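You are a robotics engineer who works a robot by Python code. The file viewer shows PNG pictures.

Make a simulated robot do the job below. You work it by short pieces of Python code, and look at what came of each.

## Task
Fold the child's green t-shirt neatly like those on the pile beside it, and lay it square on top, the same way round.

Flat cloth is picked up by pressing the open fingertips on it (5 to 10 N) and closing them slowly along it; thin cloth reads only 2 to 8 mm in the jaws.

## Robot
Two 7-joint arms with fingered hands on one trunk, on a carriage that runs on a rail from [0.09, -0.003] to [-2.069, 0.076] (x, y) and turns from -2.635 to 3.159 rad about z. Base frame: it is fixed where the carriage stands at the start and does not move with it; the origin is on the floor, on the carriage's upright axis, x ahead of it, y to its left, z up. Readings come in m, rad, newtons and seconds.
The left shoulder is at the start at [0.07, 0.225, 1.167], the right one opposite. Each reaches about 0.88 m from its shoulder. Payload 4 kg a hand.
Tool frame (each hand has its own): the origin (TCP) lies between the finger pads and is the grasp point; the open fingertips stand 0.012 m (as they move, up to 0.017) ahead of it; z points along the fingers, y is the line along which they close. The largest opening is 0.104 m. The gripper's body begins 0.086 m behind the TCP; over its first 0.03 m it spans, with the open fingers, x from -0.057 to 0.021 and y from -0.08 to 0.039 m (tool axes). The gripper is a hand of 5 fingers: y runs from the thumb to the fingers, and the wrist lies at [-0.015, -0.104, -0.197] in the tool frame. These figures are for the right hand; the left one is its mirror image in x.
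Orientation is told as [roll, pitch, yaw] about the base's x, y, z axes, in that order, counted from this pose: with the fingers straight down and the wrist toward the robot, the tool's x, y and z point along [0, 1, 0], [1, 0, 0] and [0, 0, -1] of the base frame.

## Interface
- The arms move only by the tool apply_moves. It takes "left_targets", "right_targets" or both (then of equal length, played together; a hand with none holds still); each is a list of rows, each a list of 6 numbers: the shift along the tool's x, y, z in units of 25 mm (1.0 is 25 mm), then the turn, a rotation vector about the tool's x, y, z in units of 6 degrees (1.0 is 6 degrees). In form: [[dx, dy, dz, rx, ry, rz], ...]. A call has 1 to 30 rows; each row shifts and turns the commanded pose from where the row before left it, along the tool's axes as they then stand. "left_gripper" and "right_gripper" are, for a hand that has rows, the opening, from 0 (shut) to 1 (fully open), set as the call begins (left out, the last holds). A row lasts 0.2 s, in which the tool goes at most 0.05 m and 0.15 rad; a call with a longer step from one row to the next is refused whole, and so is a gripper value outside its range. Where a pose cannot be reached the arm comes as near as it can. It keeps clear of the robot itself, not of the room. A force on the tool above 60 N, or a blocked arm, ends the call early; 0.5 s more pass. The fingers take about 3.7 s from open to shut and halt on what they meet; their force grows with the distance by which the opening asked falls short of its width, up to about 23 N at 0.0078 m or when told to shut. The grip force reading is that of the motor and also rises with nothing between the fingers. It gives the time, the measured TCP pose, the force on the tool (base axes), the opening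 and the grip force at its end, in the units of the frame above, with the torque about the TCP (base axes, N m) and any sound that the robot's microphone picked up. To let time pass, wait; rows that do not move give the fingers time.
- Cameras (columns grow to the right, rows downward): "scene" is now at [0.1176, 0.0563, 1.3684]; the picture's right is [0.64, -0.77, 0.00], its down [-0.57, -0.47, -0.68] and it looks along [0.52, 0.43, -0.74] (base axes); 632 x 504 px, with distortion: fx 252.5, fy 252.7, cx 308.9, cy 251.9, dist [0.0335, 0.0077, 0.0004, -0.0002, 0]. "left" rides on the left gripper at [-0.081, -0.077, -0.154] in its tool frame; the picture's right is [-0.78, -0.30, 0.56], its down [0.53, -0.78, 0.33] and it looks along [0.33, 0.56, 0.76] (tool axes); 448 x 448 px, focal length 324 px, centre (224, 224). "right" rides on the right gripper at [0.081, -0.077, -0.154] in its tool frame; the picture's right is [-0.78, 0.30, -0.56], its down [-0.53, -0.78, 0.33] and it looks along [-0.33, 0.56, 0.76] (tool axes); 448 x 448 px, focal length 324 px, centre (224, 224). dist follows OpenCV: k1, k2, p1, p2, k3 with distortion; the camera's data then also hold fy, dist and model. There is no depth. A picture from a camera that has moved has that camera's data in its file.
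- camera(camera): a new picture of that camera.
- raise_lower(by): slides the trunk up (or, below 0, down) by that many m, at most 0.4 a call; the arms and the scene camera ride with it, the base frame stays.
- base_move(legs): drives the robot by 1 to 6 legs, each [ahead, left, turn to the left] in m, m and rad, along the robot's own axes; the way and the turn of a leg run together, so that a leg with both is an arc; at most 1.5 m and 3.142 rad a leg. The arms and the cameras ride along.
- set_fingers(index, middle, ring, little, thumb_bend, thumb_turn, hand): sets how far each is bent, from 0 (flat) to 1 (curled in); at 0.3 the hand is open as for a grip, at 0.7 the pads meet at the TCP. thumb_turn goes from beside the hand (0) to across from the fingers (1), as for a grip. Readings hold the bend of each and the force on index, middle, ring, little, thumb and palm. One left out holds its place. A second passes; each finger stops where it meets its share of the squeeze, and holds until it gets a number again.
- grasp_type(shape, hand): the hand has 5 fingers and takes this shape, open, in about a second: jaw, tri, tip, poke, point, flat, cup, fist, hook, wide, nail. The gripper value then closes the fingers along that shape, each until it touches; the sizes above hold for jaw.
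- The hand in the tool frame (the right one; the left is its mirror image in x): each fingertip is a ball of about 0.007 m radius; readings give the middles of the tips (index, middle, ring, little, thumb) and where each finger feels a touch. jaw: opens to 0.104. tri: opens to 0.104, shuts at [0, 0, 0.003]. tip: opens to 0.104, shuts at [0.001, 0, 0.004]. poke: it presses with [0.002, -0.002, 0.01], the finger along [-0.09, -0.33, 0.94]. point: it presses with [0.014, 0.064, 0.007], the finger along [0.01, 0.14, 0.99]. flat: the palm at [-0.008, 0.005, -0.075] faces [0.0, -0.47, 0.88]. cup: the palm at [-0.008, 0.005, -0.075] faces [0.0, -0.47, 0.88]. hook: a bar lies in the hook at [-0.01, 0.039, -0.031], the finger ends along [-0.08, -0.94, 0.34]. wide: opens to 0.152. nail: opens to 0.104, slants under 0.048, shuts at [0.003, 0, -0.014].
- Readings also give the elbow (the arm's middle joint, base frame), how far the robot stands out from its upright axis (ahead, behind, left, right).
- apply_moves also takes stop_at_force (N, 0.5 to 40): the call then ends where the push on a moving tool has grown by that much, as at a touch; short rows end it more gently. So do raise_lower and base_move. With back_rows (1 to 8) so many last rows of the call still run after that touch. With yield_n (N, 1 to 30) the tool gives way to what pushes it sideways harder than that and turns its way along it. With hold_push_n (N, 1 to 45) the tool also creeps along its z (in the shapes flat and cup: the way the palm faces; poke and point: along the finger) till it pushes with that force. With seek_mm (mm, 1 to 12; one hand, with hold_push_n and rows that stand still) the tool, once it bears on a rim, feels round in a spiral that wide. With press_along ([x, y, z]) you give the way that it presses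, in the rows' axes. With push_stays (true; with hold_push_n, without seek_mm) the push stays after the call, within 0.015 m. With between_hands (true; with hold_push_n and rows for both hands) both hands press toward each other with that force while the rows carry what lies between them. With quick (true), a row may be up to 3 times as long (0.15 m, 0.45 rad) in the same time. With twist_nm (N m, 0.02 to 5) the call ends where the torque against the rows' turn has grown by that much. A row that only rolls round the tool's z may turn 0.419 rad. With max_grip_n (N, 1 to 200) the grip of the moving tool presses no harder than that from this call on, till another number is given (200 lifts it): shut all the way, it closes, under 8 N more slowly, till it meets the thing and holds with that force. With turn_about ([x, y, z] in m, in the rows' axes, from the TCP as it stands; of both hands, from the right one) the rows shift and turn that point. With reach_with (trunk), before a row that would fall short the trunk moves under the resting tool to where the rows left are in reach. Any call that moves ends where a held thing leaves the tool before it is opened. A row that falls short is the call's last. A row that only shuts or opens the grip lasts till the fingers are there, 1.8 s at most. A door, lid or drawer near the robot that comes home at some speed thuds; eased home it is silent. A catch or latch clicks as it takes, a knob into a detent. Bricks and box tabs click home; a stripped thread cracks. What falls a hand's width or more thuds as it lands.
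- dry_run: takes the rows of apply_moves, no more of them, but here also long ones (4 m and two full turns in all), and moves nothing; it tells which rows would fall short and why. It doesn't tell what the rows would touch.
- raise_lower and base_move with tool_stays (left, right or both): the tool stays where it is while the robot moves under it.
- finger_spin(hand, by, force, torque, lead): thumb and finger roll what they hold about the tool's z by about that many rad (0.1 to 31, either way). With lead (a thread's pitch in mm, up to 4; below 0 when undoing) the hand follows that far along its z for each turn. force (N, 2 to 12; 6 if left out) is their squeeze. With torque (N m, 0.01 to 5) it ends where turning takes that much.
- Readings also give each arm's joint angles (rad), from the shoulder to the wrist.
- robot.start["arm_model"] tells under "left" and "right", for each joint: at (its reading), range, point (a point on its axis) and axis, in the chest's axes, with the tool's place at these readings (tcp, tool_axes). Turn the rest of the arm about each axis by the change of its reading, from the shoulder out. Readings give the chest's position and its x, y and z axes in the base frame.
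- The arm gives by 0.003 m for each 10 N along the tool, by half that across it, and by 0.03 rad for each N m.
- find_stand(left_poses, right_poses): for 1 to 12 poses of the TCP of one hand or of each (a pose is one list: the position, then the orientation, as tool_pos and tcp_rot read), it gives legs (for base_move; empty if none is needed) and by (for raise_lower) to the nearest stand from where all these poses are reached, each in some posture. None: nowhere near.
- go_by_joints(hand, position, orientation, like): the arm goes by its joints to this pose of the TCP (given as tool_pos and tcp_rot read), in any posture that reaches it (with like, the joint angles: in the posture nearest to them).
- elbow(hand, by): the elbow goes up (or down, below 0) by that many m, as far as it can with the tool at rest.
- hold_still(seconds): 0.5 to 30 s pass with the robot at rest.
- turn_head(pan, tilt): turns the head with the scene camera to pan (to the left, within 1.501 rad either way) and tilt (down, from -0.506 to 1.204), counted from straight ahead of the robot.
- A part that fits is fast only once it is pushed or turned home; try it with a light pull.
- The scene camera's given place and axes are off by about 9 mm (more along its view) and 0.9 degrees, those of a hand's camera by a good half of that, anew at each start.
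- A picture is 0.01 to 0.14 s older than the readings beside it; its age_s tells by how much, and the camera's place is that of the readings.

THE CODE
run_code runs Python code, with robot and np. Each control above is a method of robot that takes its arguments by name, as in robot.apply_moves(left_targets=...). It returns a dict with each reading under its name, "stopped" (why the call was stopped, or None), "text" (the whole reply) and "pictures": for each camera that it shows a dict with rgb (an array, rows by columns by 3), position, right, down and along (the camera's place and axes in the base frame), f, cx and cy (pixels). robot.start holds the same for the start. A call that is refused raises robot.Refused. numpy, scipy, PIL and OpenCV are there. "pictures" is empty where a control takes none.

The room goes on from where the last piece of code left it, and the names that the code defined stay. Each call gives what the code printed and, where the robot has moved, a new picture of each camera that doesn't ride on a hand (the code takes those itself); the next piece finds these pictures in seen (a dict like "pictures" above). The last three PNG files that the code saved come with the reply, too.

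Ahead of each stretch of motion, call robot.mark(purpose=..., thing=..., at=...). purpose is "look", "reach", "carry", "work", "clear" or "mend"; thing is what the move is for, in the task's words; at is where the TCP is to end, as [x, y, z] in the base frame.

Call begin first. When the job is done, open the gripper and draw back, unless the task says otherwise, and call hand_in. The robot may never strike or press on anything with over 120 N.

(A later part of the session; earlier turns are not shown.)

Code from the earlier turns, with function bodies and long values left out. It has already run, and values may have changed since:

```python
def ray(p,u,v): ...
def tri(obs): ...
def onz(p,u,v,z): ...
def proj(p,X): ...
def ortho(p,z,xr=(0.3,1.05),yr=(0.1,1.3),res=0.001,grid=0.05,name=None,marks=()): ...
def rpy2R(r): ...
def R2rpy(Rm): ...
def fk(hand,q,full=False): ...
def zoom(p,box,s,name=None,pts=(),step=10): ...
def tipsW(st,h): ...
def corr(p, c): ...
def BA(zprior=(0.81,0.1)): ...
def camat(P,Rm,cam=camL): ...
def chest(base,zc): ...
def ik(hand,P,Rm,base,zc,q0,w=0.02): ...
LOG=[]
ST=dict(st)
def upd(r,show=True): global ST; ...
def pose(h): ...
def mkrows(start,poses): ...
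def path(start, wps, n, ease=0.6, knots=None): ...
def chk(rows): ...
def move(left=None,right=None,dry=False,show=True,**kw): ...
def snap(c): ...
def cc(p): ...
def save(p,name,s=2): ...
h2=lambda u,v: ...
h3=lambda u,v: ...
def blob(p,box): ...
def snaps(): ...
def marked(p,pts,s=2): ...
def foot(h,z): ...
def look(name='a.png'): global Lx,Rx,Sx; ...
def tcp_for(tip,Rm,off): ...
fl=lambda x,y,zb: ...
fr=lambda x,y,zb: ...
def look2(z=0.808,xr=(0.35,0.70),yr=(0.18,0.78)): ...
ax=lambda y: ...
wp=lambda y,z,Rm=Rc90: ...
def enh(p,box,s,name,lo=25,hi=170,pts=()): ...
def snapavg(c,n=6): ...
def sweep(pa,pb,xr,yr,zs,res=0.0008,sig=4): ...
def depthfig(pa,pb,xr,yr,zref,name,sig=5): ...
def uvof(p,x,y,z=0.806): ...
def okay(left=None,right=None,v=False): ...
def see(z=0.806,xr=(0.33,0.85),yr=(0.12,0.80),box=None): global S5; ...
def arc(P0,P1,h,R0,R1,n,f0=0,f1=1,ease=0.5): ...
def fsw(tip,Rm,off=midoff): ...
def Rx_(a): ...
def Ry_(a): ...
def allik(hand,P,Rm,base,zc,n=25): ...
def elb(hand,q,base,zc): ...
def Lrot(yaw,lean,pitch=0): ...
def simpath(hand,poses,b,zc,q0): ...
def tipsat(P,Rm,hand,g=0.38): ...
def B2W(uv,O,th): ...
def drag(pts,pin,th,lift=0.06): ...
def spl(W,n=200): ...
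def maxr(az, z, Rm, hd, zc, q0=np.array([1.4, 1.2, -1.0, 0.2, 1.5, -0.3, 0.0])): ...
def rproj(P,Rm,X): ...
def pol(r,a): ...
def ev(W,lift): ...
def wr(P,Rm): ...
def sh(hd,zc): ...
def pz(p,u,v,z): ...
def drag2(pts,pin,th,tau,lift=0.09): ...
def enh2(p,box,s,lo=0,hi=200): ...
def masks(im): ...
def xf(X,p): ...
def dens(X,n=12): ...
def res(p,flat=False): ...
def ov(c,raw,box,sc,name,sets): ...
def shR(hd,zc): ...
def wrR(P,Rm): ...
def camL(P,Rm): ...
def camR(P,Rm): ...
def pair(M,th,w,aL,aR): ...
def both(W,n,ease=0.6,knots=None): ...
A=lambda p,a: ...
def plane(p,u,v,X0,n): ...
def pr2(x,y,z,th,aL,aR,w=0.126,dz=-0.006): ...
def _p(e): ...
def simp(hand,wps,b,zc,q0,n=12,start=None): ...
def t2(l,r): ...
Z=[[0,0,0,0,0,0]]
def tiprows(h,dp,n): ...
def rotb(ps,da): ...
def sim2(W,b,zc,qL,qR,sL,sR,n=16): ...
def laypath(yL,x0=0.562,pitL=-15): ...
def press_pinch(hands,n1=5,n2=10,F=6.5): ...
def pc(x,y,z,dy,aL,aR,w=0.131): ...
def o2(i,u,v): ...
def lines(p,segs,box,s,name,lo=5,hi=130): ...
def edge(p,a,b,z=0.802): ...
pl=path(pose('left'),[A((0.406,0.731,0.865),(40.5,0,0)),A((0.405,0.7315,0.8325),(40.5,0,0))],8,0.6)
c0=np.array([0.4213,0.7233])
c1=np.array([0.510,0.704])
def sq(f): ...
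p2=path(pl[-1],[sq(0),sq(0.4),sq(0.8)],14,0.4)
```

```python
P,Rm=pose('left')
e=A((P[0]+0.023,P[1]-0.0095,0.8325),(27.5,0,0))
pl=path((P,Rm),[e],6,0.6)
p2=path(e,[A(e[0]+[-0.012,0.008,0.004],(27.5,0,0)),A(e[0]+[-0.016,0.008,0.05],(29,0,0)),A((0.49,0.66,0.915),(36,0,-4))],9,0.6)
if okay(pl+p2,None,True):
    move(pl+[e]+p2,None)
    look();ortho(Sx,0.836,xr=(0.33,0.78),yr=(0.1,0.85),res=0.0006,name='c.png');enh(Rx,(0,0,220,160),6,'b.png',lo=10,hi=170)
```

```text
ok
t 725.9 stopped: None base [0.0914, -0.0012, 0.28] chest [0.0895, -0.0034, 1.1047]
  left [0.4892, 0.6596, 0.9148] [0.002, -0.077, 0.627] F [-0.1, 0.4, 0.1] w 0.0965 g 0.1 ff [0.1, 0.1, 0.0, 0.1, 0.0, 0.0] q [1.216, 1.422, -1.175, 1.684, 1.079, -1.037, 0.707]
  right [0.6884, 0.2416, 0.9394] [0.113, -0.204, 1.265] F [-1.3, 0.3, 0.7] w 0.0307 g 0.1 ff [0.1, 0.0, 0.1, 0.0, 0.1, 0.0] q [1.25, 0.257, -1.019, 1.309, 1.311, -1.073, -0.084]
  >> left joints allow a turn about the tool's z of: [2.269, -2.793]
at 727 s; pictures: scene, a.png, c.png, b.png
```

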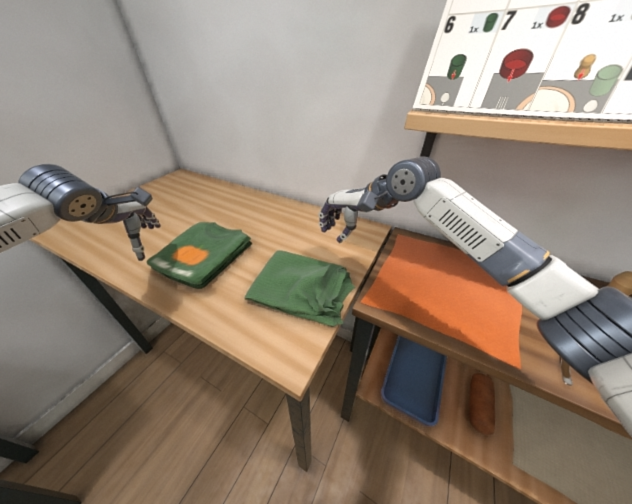

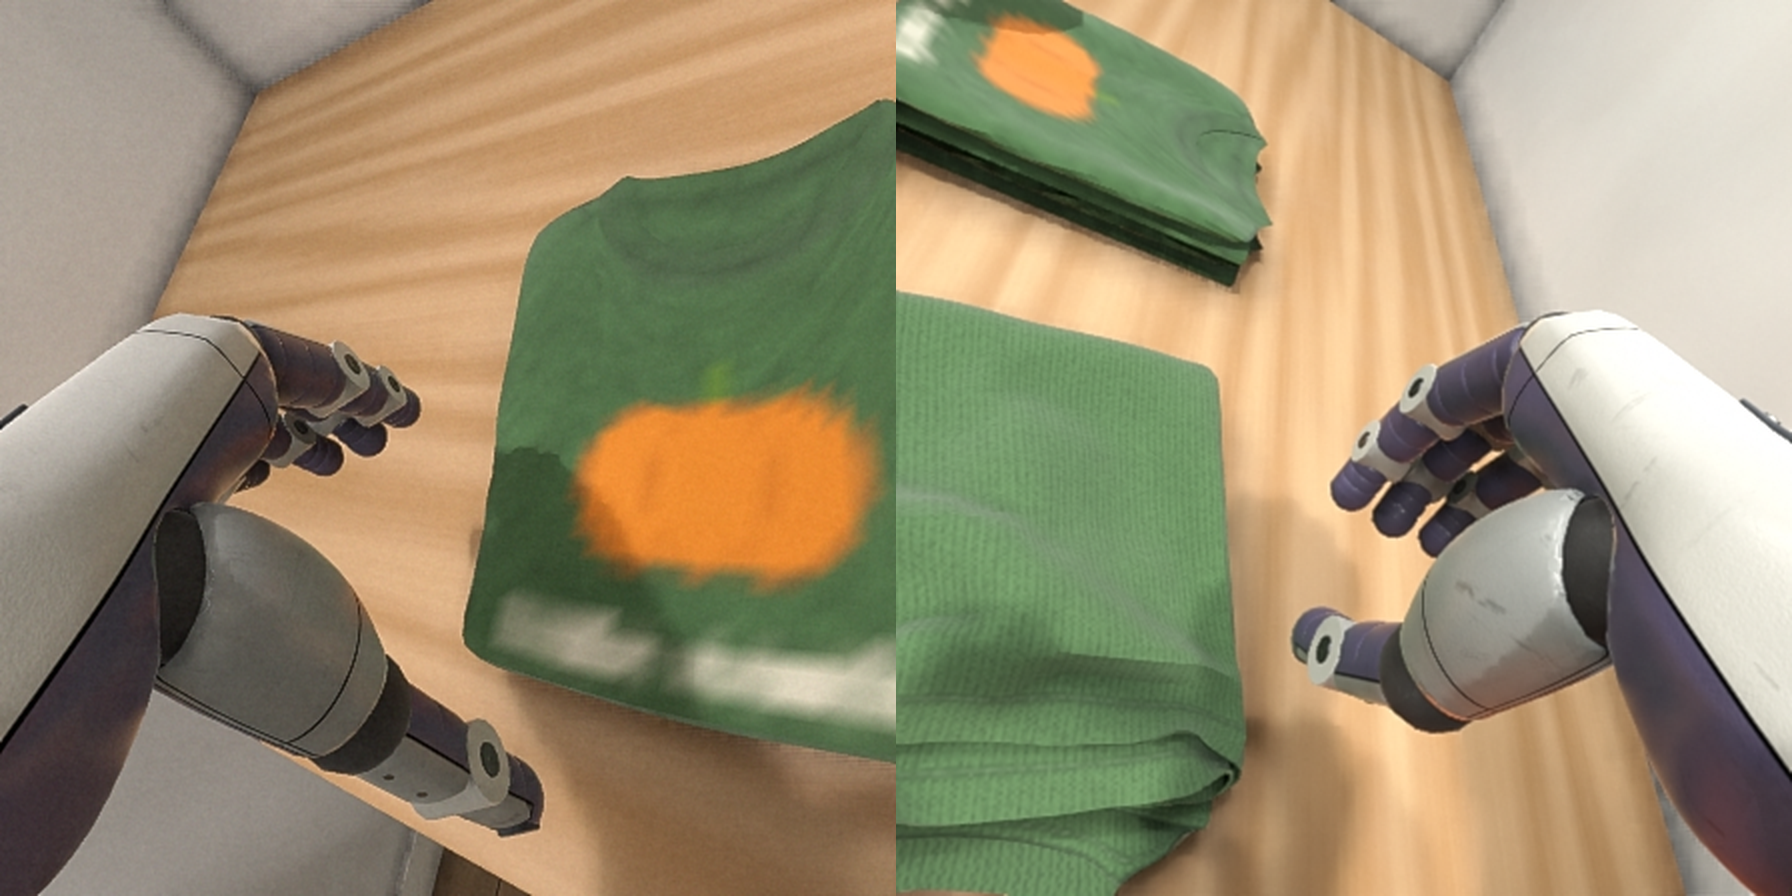

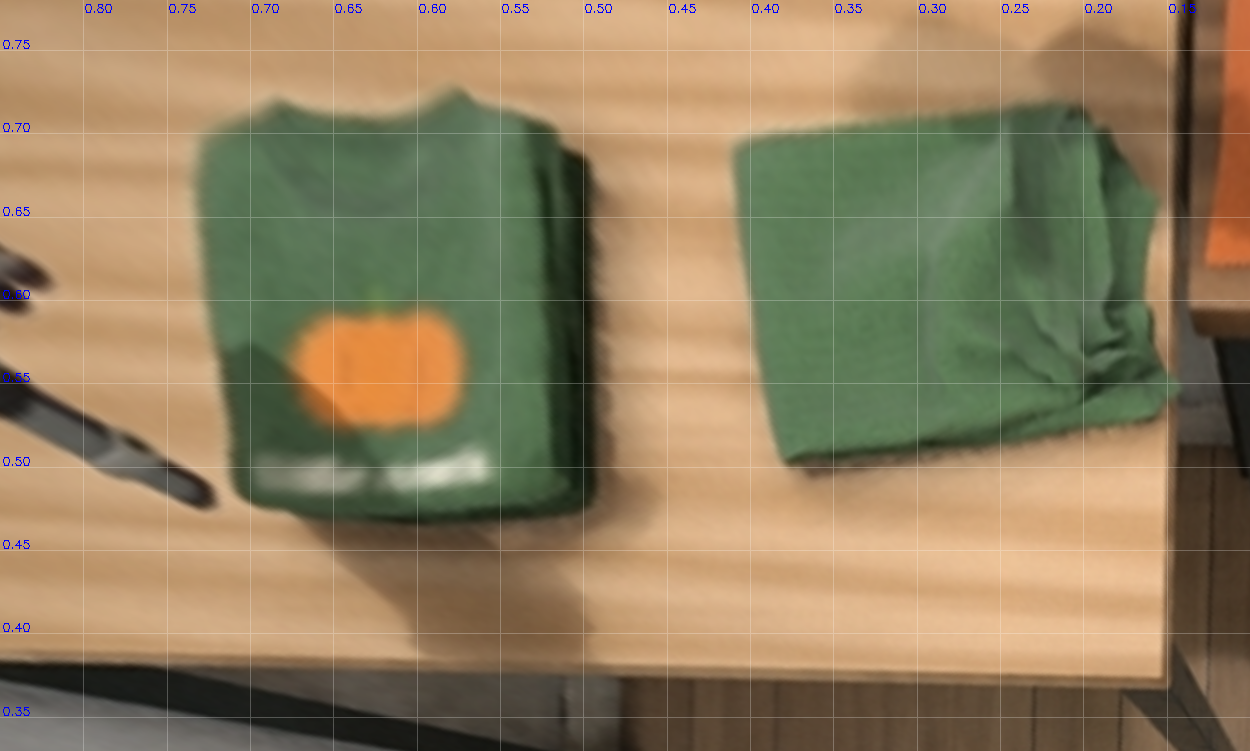

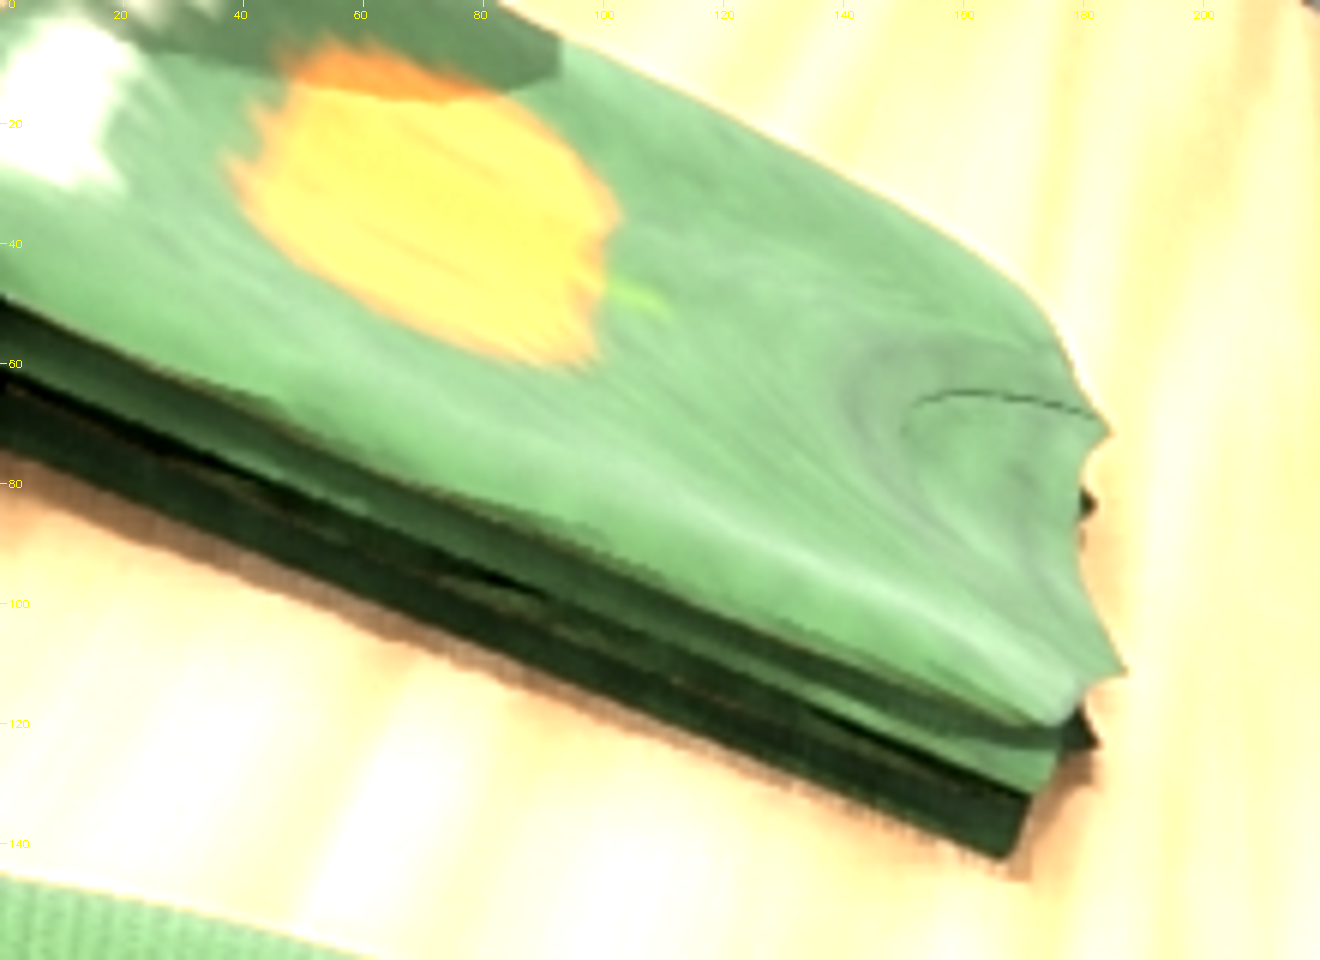

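```python
LT=Lx;RT=Rx;ST0=Sx
print('Lneck',t2((628,177),(1265,143)));print('Rneck',t2((885,100),(1270,222)))
for n,u,v,z in [('tl1',528,265,0.833),('tl2',490,490,0.833),('tl3',465,630,0.833),('tn1',500,672,0.83),('tn2',700,725,0.83),('tn3',893,760,0.83)]:
    print(n,np.round(pz(Lx,u/2,v/2,z),3))
for n,u,v,z in [('tRfar',1240,263,0.822),('tRmid',898,125,0.822),('lRfar',1232,287,0.803),('fold far',1215,372,0.822),('fold',1050,322,0.822),('fold',898,292,0.822)]:
    print(n,np.round(pz(Rx,(u-896)/2,v/2,z),3))
```

```text
Lneck (array([0.7102, 0.6775, 0.8312]), [np.float64(0.0010704920740937907), np.float64(0.0010704920740937885)])
Rneck (array([0.7147, 0.5706, 0.8314]), [np.float64(0.0014589567570132773), np.float64(0.0014589567570131394)])
tl1 [0.664 0.723 0.833]
tl2 [0.54  0.712 0.833]
tl3 [0.478 0.708 0.833]
tn1 [0.465 0.688 0.83 ]
tn2 [0.465 0.61  0.83 ]
tn3 [0.47  0.559 0.83 ]
tRfar [0.698 0.525 0.822]
tRmid [0.501 0.519 0.822]
lRfar [0.701 0.522 0.803]
fold far [0.687 0.418 0.822]
fold [0.598 0.414 0.822]
fold [0.536 0.402 0.822]
at 727 s; pictures: none, as the robot has not moved
```

```python
pl=path(pose('left'),[A((0.50,0.52,0.92),(52,-4,-5)),A((0.505,0.41,0.90),(66,-10,-5))],11,0.6)
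pr=path(pose('right'),[A((0.685,0.345,0.905),(80,6,-10))],11,0.6)
print(min(np.linalg.norm(camL(*a)-camR(*b)) for a,b in zip(pl,pr)))
if okay(pl,pr,True):
    robot.mark(purpose='reach',thing="folded green t-shirt, both ends of its fold edge",at=[0.527,0.388,0.818])
    move(pl,pr,left_gripper=0.37,right_gripper=0.37,show=False)
    r=robot.base_move(legs=[[0,0,0.45]],tool_stays='both');LOG.append(r);upd(r)
    look()
```

```text
0.09823208735803138
    ok
t 736.2 stopped: None base [0.0875, -0.0055, 0.732] chest [0.0897, -0.0034, 1.1046]
  left [0.5043, 0.4119, 0.9003] [-0.174, -0.08, 1.176] F [-0.1, 0.6, 0.0] w 0.0372 g 0.1 ff [0.1, 0.0, 0.0, 0.0, 0.0, 0.0] q [1.332, 0.375, -1.358, 1.819, 0.627, -1.742, 1.761]
  right [0.6834, 0.3477, 0.9051] [0.106, -0.176, 1.382] F [-1.2, -0.3, 0.4] w 0.0371 g 0.1 ff [0.1, 0.1, 0.0, 0.0, 0.1, 0.0] q [1.208, 0.691, -1.077, 1.459, 1.346, -0.96, 0.028]
at 736 s; pictures: scene, a.png
```

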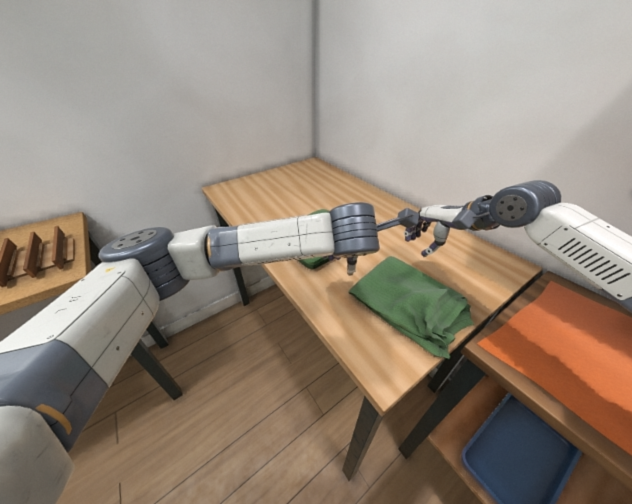

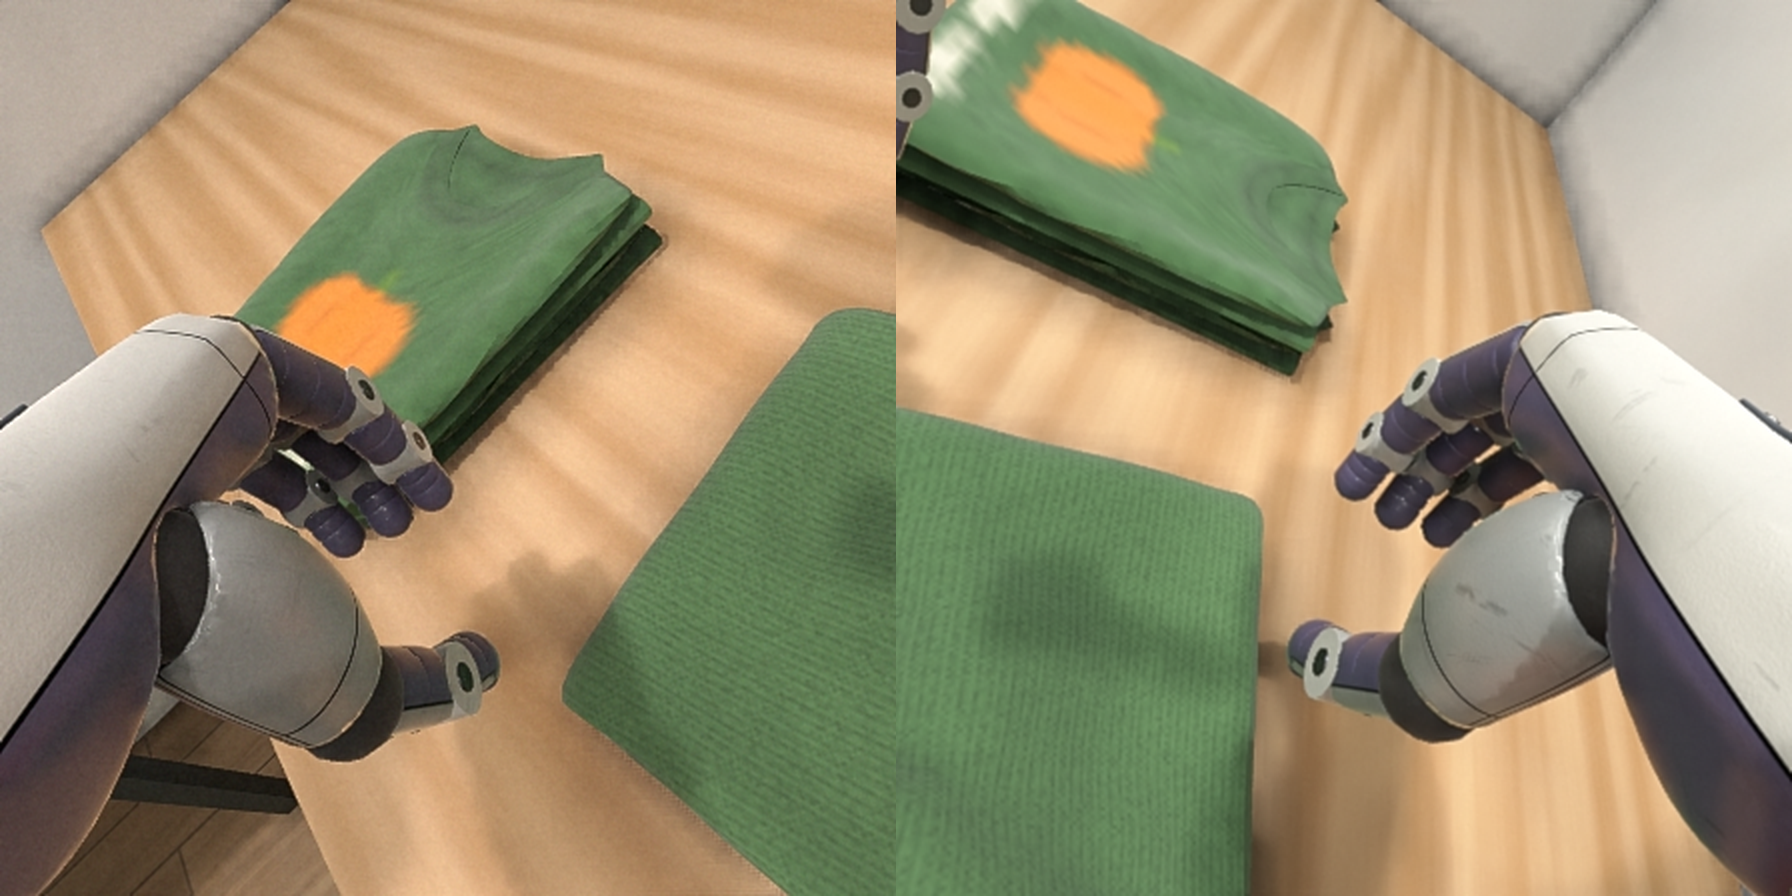

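```python
print('far corner',t2((828,316),(1255,502)))
print('pile necks',t2((474,125),(1347,197)),t2((601,156),(1347,303)),t2((662,240),(1296,376)))
for u,v in [(563,692),(640,560),(720,450),(820,320),(893,315),(780,893)]: print([np.round(pz(Lx,u/2,v/2,z),3)[:2] for z in (0.814,0.82)])
for u,v in [(900,408),(1080,452),(1245,495),(1262,520),(1250,890)]: print('R',[np.round(pz(Rx,(u-896)/2,v/2,z),3)[:2] for z in (0.814,0.82)])
```

```text
far corner (array([0.6864, 0.4227, 0.8102]), [np.float64(0.002157361331335179), np.float64(0.0021573613313353676)])
pile necks (array([0.7146, 0.6964, 0.8225]), [np.float64(0.0012935987794136187), np.float64(0.0012935987794133162)]) (array([0.7243, 0.5878, 0.8167]), [np.float64(0.0012027948986040853), np.float64(0.0012027948986041352)]) (array([0.7068, 0.5342, 0.7894]), [np.float64(0.0021851608562169886), np.float64(0.0021851608562172033)])
[array([0.497, 0.394]), array([0.497, 0.392])]
[array([0.553, 0.407]), array([0.553, 0.404])]
[array([0.609, 0.414]), array([0.606, 0.411])]
[array([0.679, 0.42 ]), array([0.675, 0.418])]
[array([0.693, 0.4  ]), array([0.689, 0.397])]
[array([0.504, 0.31 ]), array([0.504, 0.31 ])]
R [array([0.546, 0.408]), array([0.547, 0.404])]
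R [array([0.609, 0.416]), array([0.608, 0.412])]
R [array([0.681, 0.424]), array([0.679, 0.42 ])]
R [array([0.691, 0.414]), array([0.689, 0.41 ])]
R [array([0.707, 0.276]), array([0.704, 0.276])]
at 736 s; pictures: none, as the robot has not moved
```

```python
Lp=A((0.526,0.386,0.818),(83,-6,5));Rp=A((0.664,0.405,0.818),(110,6,5))
print('cams',np.linalg.norm(camL(*Lp)-camR(*Rp)))
ww=np.linalg.norm(Lp[0]-Rp[0]);print(ww)
def cur(x,y,z,th,pit,tw=0,toe=14,lean=7,w=None):
    return pair((x,y,z),th,w or ww,(th+tw-toe,-lean,pit),(th+tw+toe,lean,pit))
Wc=[(Lp,Rp),cur(0.597,0.385,0.90,97,-4),cur(0.60,0.36,1.03,92,-10),cur(0.615,0.40,1.09,70,-18)]
okay([w_[0] for w_ in Wc],[w_[1] for w_ in Wc],True)
for hd in (0.732,0.62,0.55,0.5):
    for pit,tw,x in [(-30,15,0.71),(-42,15,0.705),(-42,22,0.705),(-55,15,0.695)]:
        a,b_=cur(x,0.622,1.075,2.5,pit,tw)
        print(hd,pit,tw,'L',round(np.linalg.norm(wr(*a)-sh(hd,1.105)),3),'R',round(np.linalg.norm(wrR(*b_)-shR(hd,1.105)),3))
```

```text
cams 0.04481869245375594
0.1393018305694509
    ok
0.732 -30 15 L 0.729 R 0.623
0.732 -42 15 L 0.703 R 0.602
0.732 -42 22 L 0.686 R 0.593
0.732 -55 15 L 0.682 R 0.59
0.62 -30 15 L 0.705 R 0.649
0.62 -42 15 L 0.679 R 0.628
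0.62 -42 22 L 0.661 R 0.619
0.62 -55 15 L 0.658 R 0.616
0.55 -30 15 L 0.691 R 0.665
0.55 -42 15 L 0.665 R 0.644
0.55 -42 22 L 0.647 R 0.635
0.55 -55 15 L 0.644 R 0.632
0.5 -30 15 L 0.681 R 0.677
0.5 -42 15 L 0.655 R 0.656
0.5 -42 22 L 0.637 R 0.646
0.5 -55 15 L 0.634 R 0.643
at 736 s; pictures: scene
```

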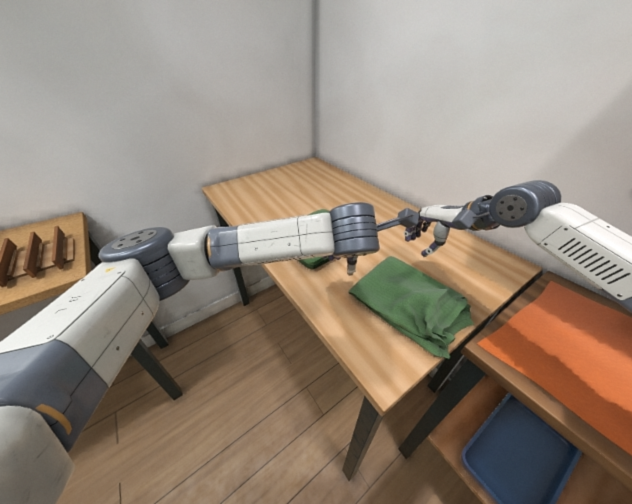

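```python
Lp=A((0.527,0.386,0.819),(78,-7,4));Rp=A((0.665,0.405,0.819),(112,7,4))
pl=path(pose('left'),[A((0.524,0.388,0.858),(76,-8,2)),Lp],11,0.6);pr=path(pose('right'),[A((0.668,0.399,0.862),(108,8,1)),Rp],11,0.6)
print(np.round([np.linalg.norm(camL(*a)-camR(*b)) for a,b in zip(pl,pr)],3))
if okay(pl,pr,True):
    move(pl,pr,show=False)
    r=robot.apply_moves(left_targets=Z*6,right_targets=Z*6,hold_push_n=6.5);LOG.append(r);upd(r)
    look()
```

```text
[0.092 0.086 0.079 0.073 0.068 0.066 0.067 0.069 0.066 0.063 0.061]
    ok
t 740.7 stopped: None base [0.0875, -0.0055, 0.732] chest [0.0888, -0.0038, 1.1056]
  left [0.527, 0.385, 0.816] [-0.126, 0.066, 1.349] F [0.1, 0.8, 3.8] w 0.0399 g 0.0 ff [0.0, 0.0, 0.0, 0.1, 0.0, 0.0] q [1.213, 0.209, -1.388, 1.567, 0.627, -1.747, 1.881]
  right [0.6641, 0.4039, 0.8153] [0.117, 0.072, 1.964] F [-0.5, -0.2, 5.9] w 0.0386 g 0.1 ff [0.0, 0.0, 0.1, 0.1, 0.1, 0.0] q [1.302, 0.188, -1.103, 0.59, 1.604, -1.3, -0.918]
  >> left joints allow a turn about the tool's z of: [3.84, -1.571]
  >> right joints allow a turn about the tool's z of: [2.269, 0.0]
at 741 s; pictures: scene, a.png
```

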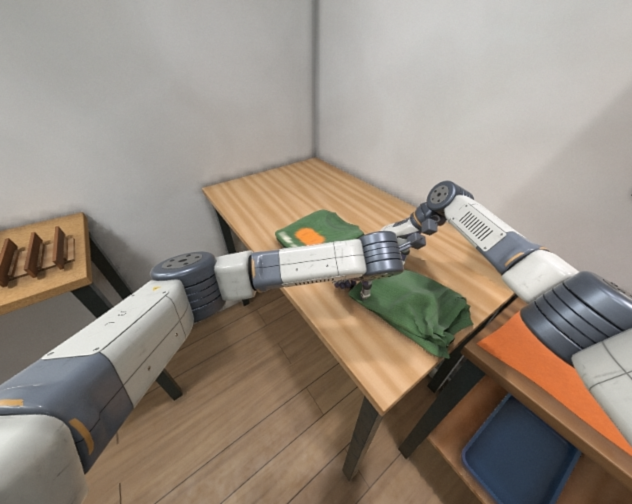

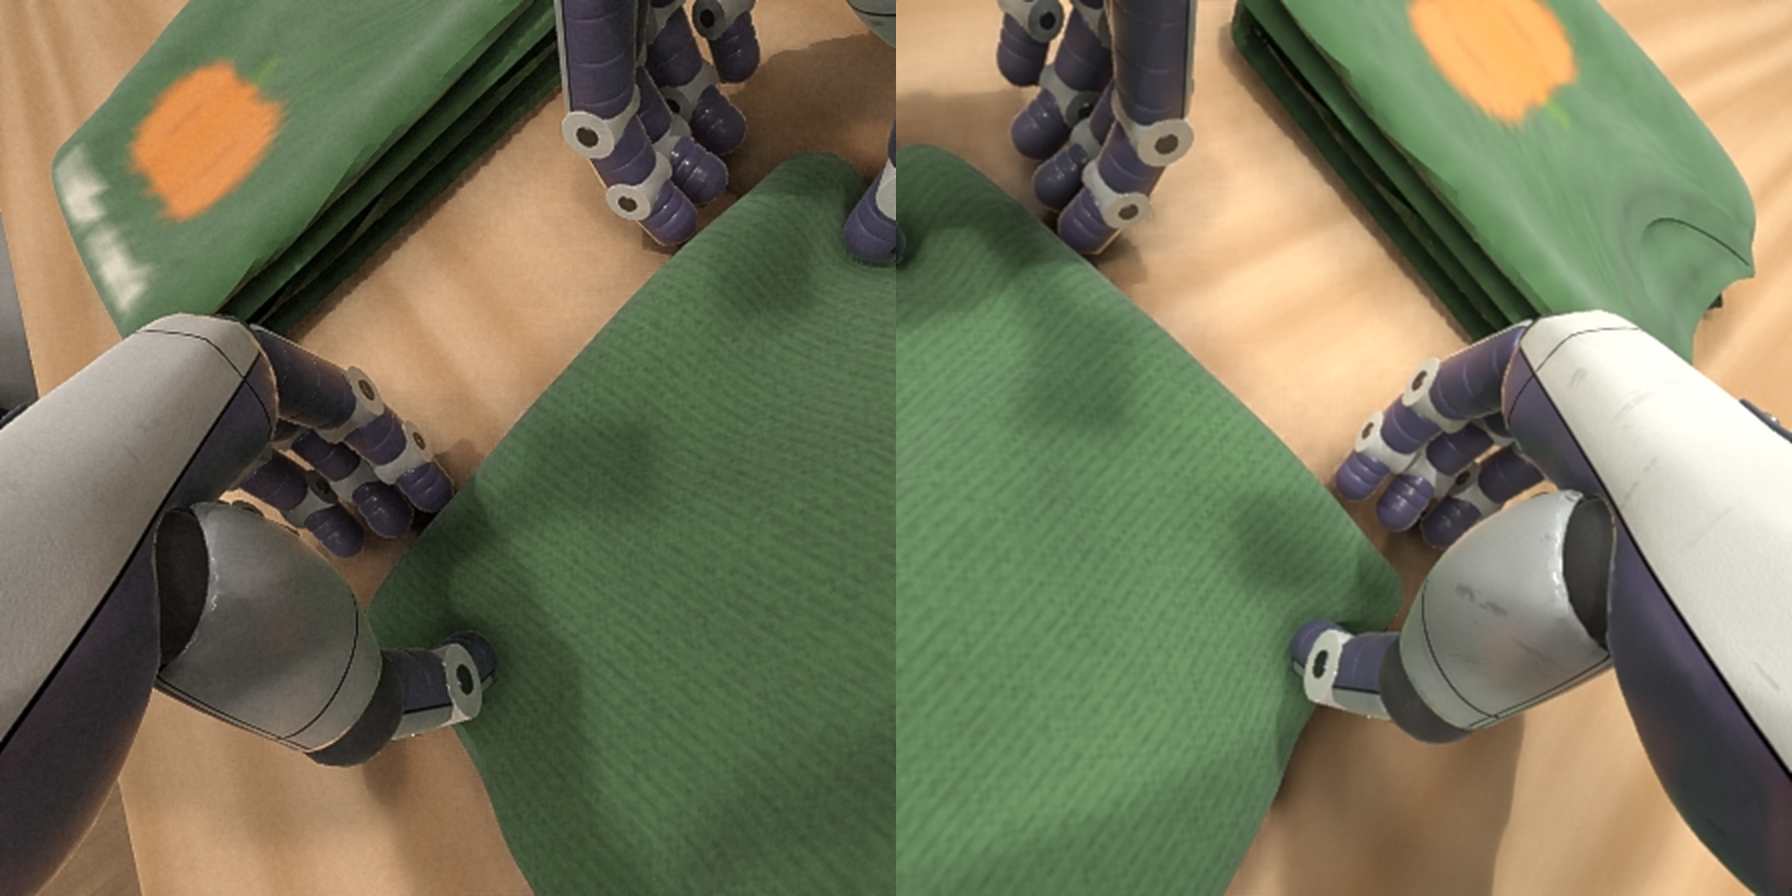

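```python
r=robot.apply_moves(left_targets=tiprows('left',1.5,2)+Z,right_targets=tiprows('right',1,2)+Z,hold_push_n=6.5);LOG.append(r);upd(r)
r=robot.apply_moves(left_targets=Z*10,right_targets=Z*10,hold_push_n=6.5,left_gripper=0,right_gripper=0);LOG.append(r);upd(r)
look()
```

```text
t 742.3 stopped: None base [0.0875, -0.0055, 0.732] chest [0.0888, -0.0039, 1.1056]
  left [0.5274, 0.3858, 0.8159] [-0.124, 0.096, 1.351] F [-0.3, 1.4, 5.4] w 0.0374 g 0.0 ff [0.0, 1.5, 0.1, 0.1, 0.0, 0.1] q [1.211, 0.213, -1.37, 1.553, 0.651, -1.738, 1.866]
  right [0.664, 0.4048, 0.8151] [0.119, 0.087, 1.965] F [0.1, -0.3, 5.9] w 0.0396 g 0.1 ff [0.1, 2.0, 0.0, 0.1, 0.0, 0.1] q [1.312, 0.173, -1.108, 0.562, 1.599, -1.309, -0.923]
  >> left joints allow a turn about the tool's z of: [3.665, -1.745]
  >> right joints allow a turn about the tool's z of: [2.269, 0.0]
t 746.6 stopped: None base [0.0875, -0.0055, 0.732] chest [0.0883, -0.0043, 1.1056]
  left [0.5272, 0.3843, 0.8164] [-0.126, 0.096, 1.349] F [-0.7, 0.4, 6.2] w 0.0 g 23.3 ff [0.0, 0.0, 0.1, 0.0, 0.0, 0.0] q [1.21, 0.211, -1.368, 1.555, 0.651, -1.738, 1.866]
  right [0.6637, 0.4041, 0.8151] [0.119, 0.087, 1.964] F [-0.4, -0.4, 6.9] w 0.0 g 22.9 ff [0.1, 0.0, 0.0, 0.0, 0.0, 0.1] q [1.311, 0.173, -1.107, 0.564, 1.597, -1.307, -0.923]
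  >> left joints allow a turn about the tool's z of: [3.665, -1.745]
  >> right joints allow a turn about the tool's z of: [2.269, 0.0]
at 748 s; pictures: scene, a.png
```

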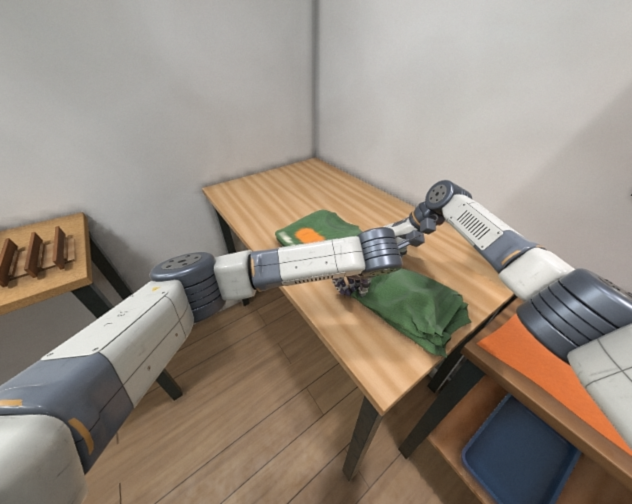

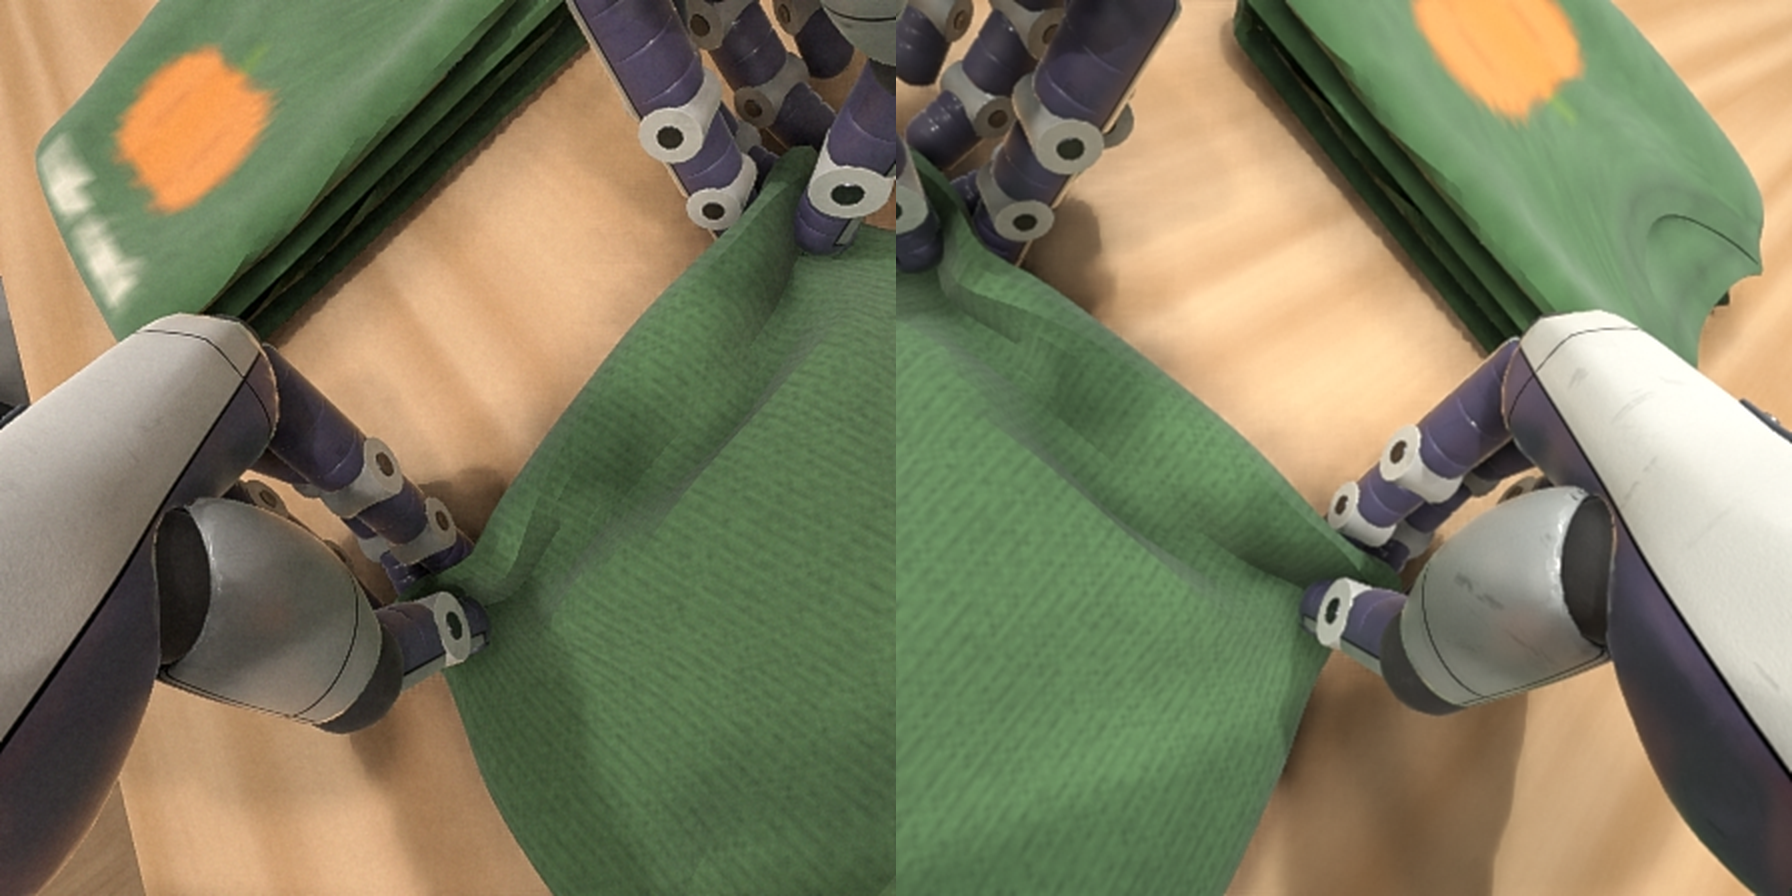

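```python
ww=0.150
def cur(x,y,z,th,pit,tw=0,toe=17,lean=7,w=None,dz=0):
    a,b=pair((x,y,z),th,w or ww,(th+tw-toe,-lean,pit),(th+tw+toe,lean,pit))
    return (a[0]+[0,0,dz/2],a[1]),(b[0]-[0,0,dz/2],b[1])
Wc=[cur(0.5955,0.393,0.835,98,3,-3,w=0.142),cur(0.597,0.383,0.905,98,0,-3)]
pl,pr=both(Wc,9,0.6)
if okay(pl,pr,True):
    robot.mark(purpose='carry',thing="folded green t-shirt, onto the pile",at=[0.48,0.69,0.866])
    move(pl,pr);look();enh(Sx,(300,180,500,380),5,'b.png',lo=20,hi=190)
```

```text
step (np.float64(0.0134), np.float64(0.018)) (np.float64(0.0135), np.float64(0.015)) gap [0.139 0.144 0.149] cams 0.06
    ok
t 751.1 stopped: None base [0.0875, -0.0055, 0.732] chest [0.0898, -0.0032, 1.1054]
  left [0.5237, 0.3733, 0.9029] [-0.124, 0.004, 1.363] F [3.7, 1.0, 0.2] w 0.0 g 22.8 ff [0.1, 0.1, 0.0, 0.0, 0.0, 0.0] q [1.496, 0.199, -1.508, 1.646, 0.869, -1.815, 2.012]
  right [0.6716, 0.3939, 0.9022] [0.126, 0.005, 1.955] F [-4.9, -0.6, 0.1] w 0.0 g 22.5 ff [0.0, 0.0, 0.0, 0.1, 0.0, 0.1] q [1.377, 0.286, -1.038, 0.744, 1.641, -1.391, -0.813]
  >> left joints allow a turn about the tool's z of: [4.363, -1.396]
  >> right joints allow a turn about the tool's z of: [2.443, -0.175]
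at 752 s; pictures: scene, a.png, b.png
```

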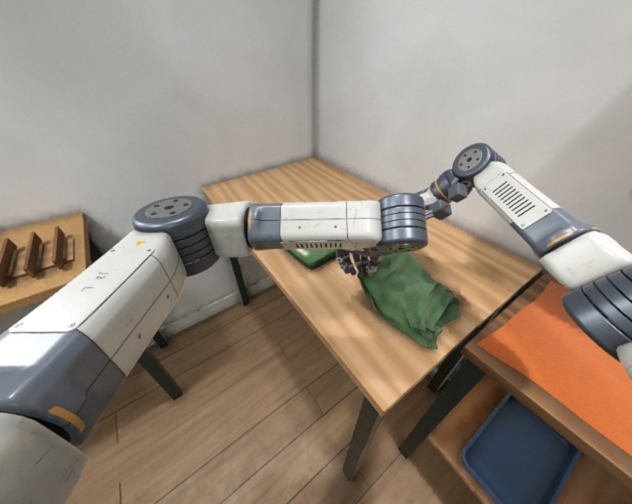

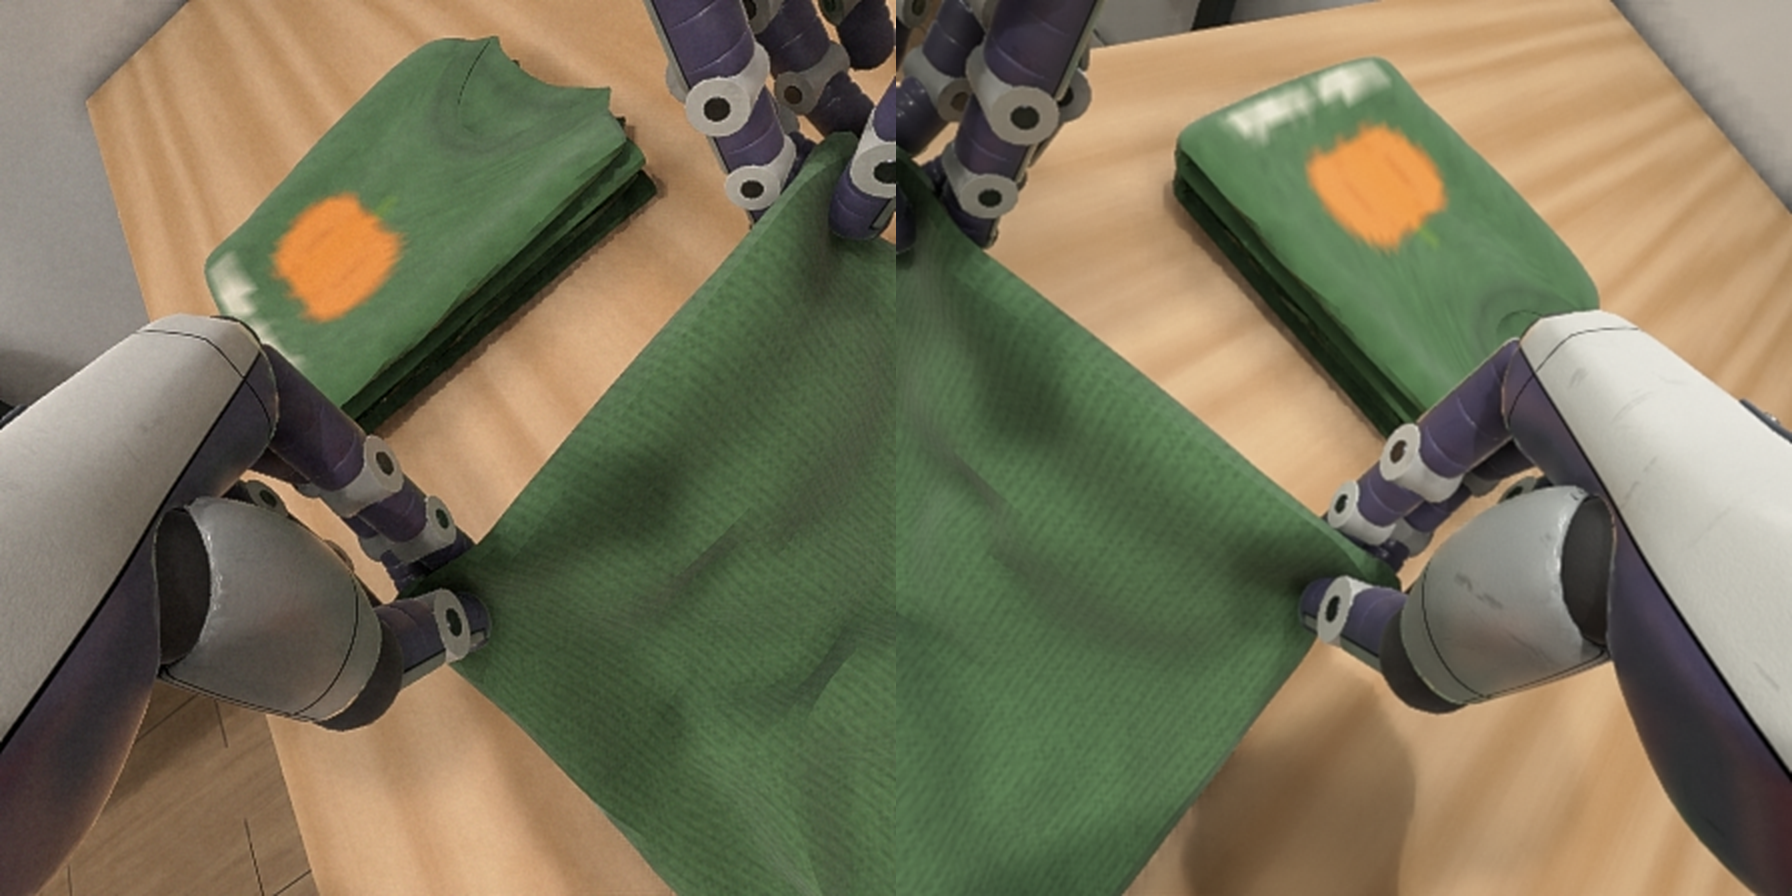

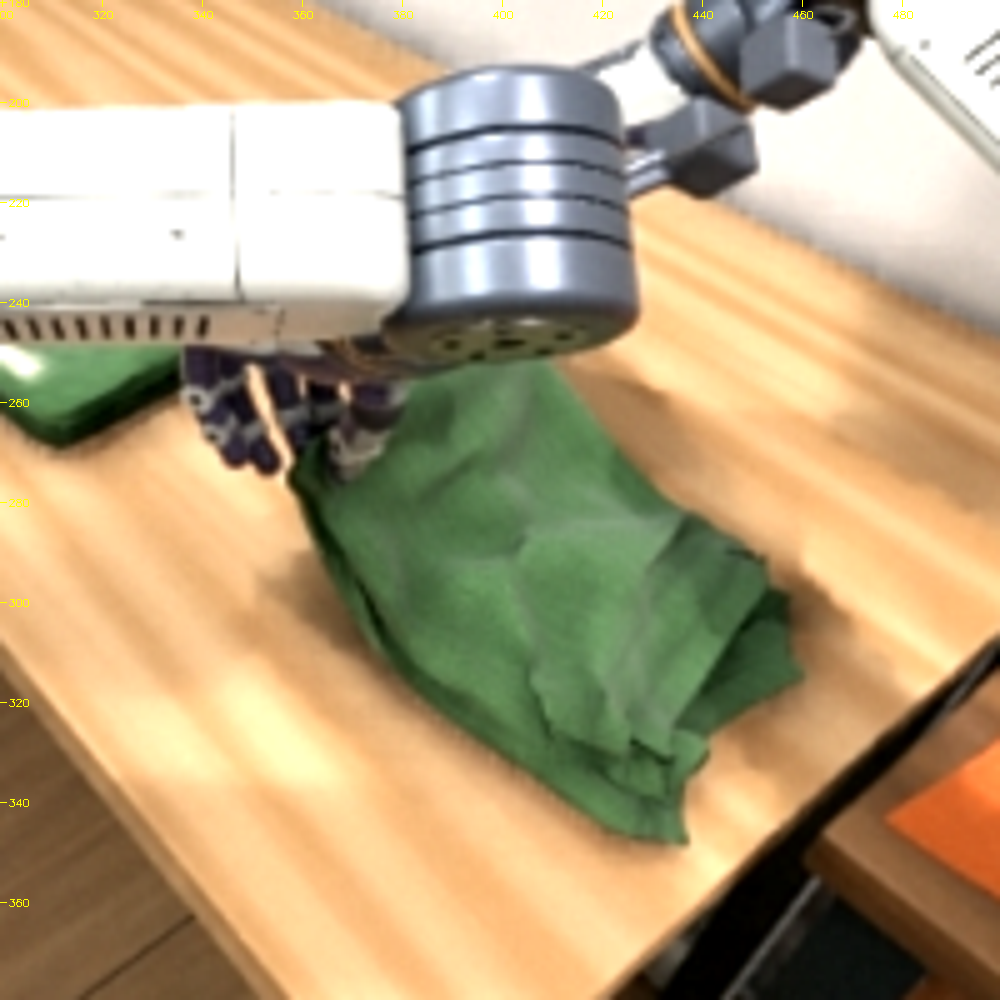

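```python
ww=0.1425
Wc=[cur(0.598,0.378,0.94,98,-2,-3),cur(0.60,0.365,1.03,96,-6,-3),cur(0.604,0.385,1.088,84,-12,-1),cur(0.62,0.47,1.098,50,-22,6)]
pl,pr=both(Wc,26,0.7,[0,0.1,0.35,0.58,1])
print([np.round(wrR(*p),2) for p in pr[::4]])
if okay(pl,pr,True):
    move(pl,pr);look();enh(Sx,(230,60,480,340),4,'b.png',lo=20,hi=190)
```

```text
step (np.float64(0.0183), np.float64(0.059)) (np.float64(0.0172), np.float64(0.064)) gap [0.148 0.143 0.142 0.142 0.143 0.141 0.139 0.14  0.142] cams 0.072
[array([0.75, 0.31, 1.1 ]), array([0.75, 0.3 , 1.14]), array([0.75, 0.27, 1.19]), array([0.74, 0.25, 1.25]), array([0.71, 0.24, 1.25]), array([0.68, 0.24, 1.25]), array([0.66, 0.25, 1.24])]
    ok
t 757.3 stopped: None base [0.0875, -0.0055, 0.732] chest [0.0898, -0.0033, 1.1049]
  left [0.5661, 0.5141, 1.0969] [-0.127, -0.38, 0.724] F [0.7, -0.6, -0.2] w 0.0 g 23.0 ff [0.0, 0.0, 0.1, 0.0, 0.1, 0.0] q [1.862, 0.511, -1.587, 1.569, 0.944, -1.119, 1.239]
  right [0.6754, 0.4232, 1.0971] [0.131, -0.386, 1.223] F [-2.3, 0.2, -0.1] w 0.0 g 23.1 ff [0.1, 0.0, 0.0, 0.0, 0.1, 0.0] q [1.501, 0.524, -1.033, 1.367, 1.218, -1.023, 0.321]
  >> left joints allow a turn about the tool's z of: [2.094, -1.92]
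  >> right joints allow a turn about the tool's z of: [2.269, -1.222]
at 758 s; pictures: scene, a.png, b.png
```

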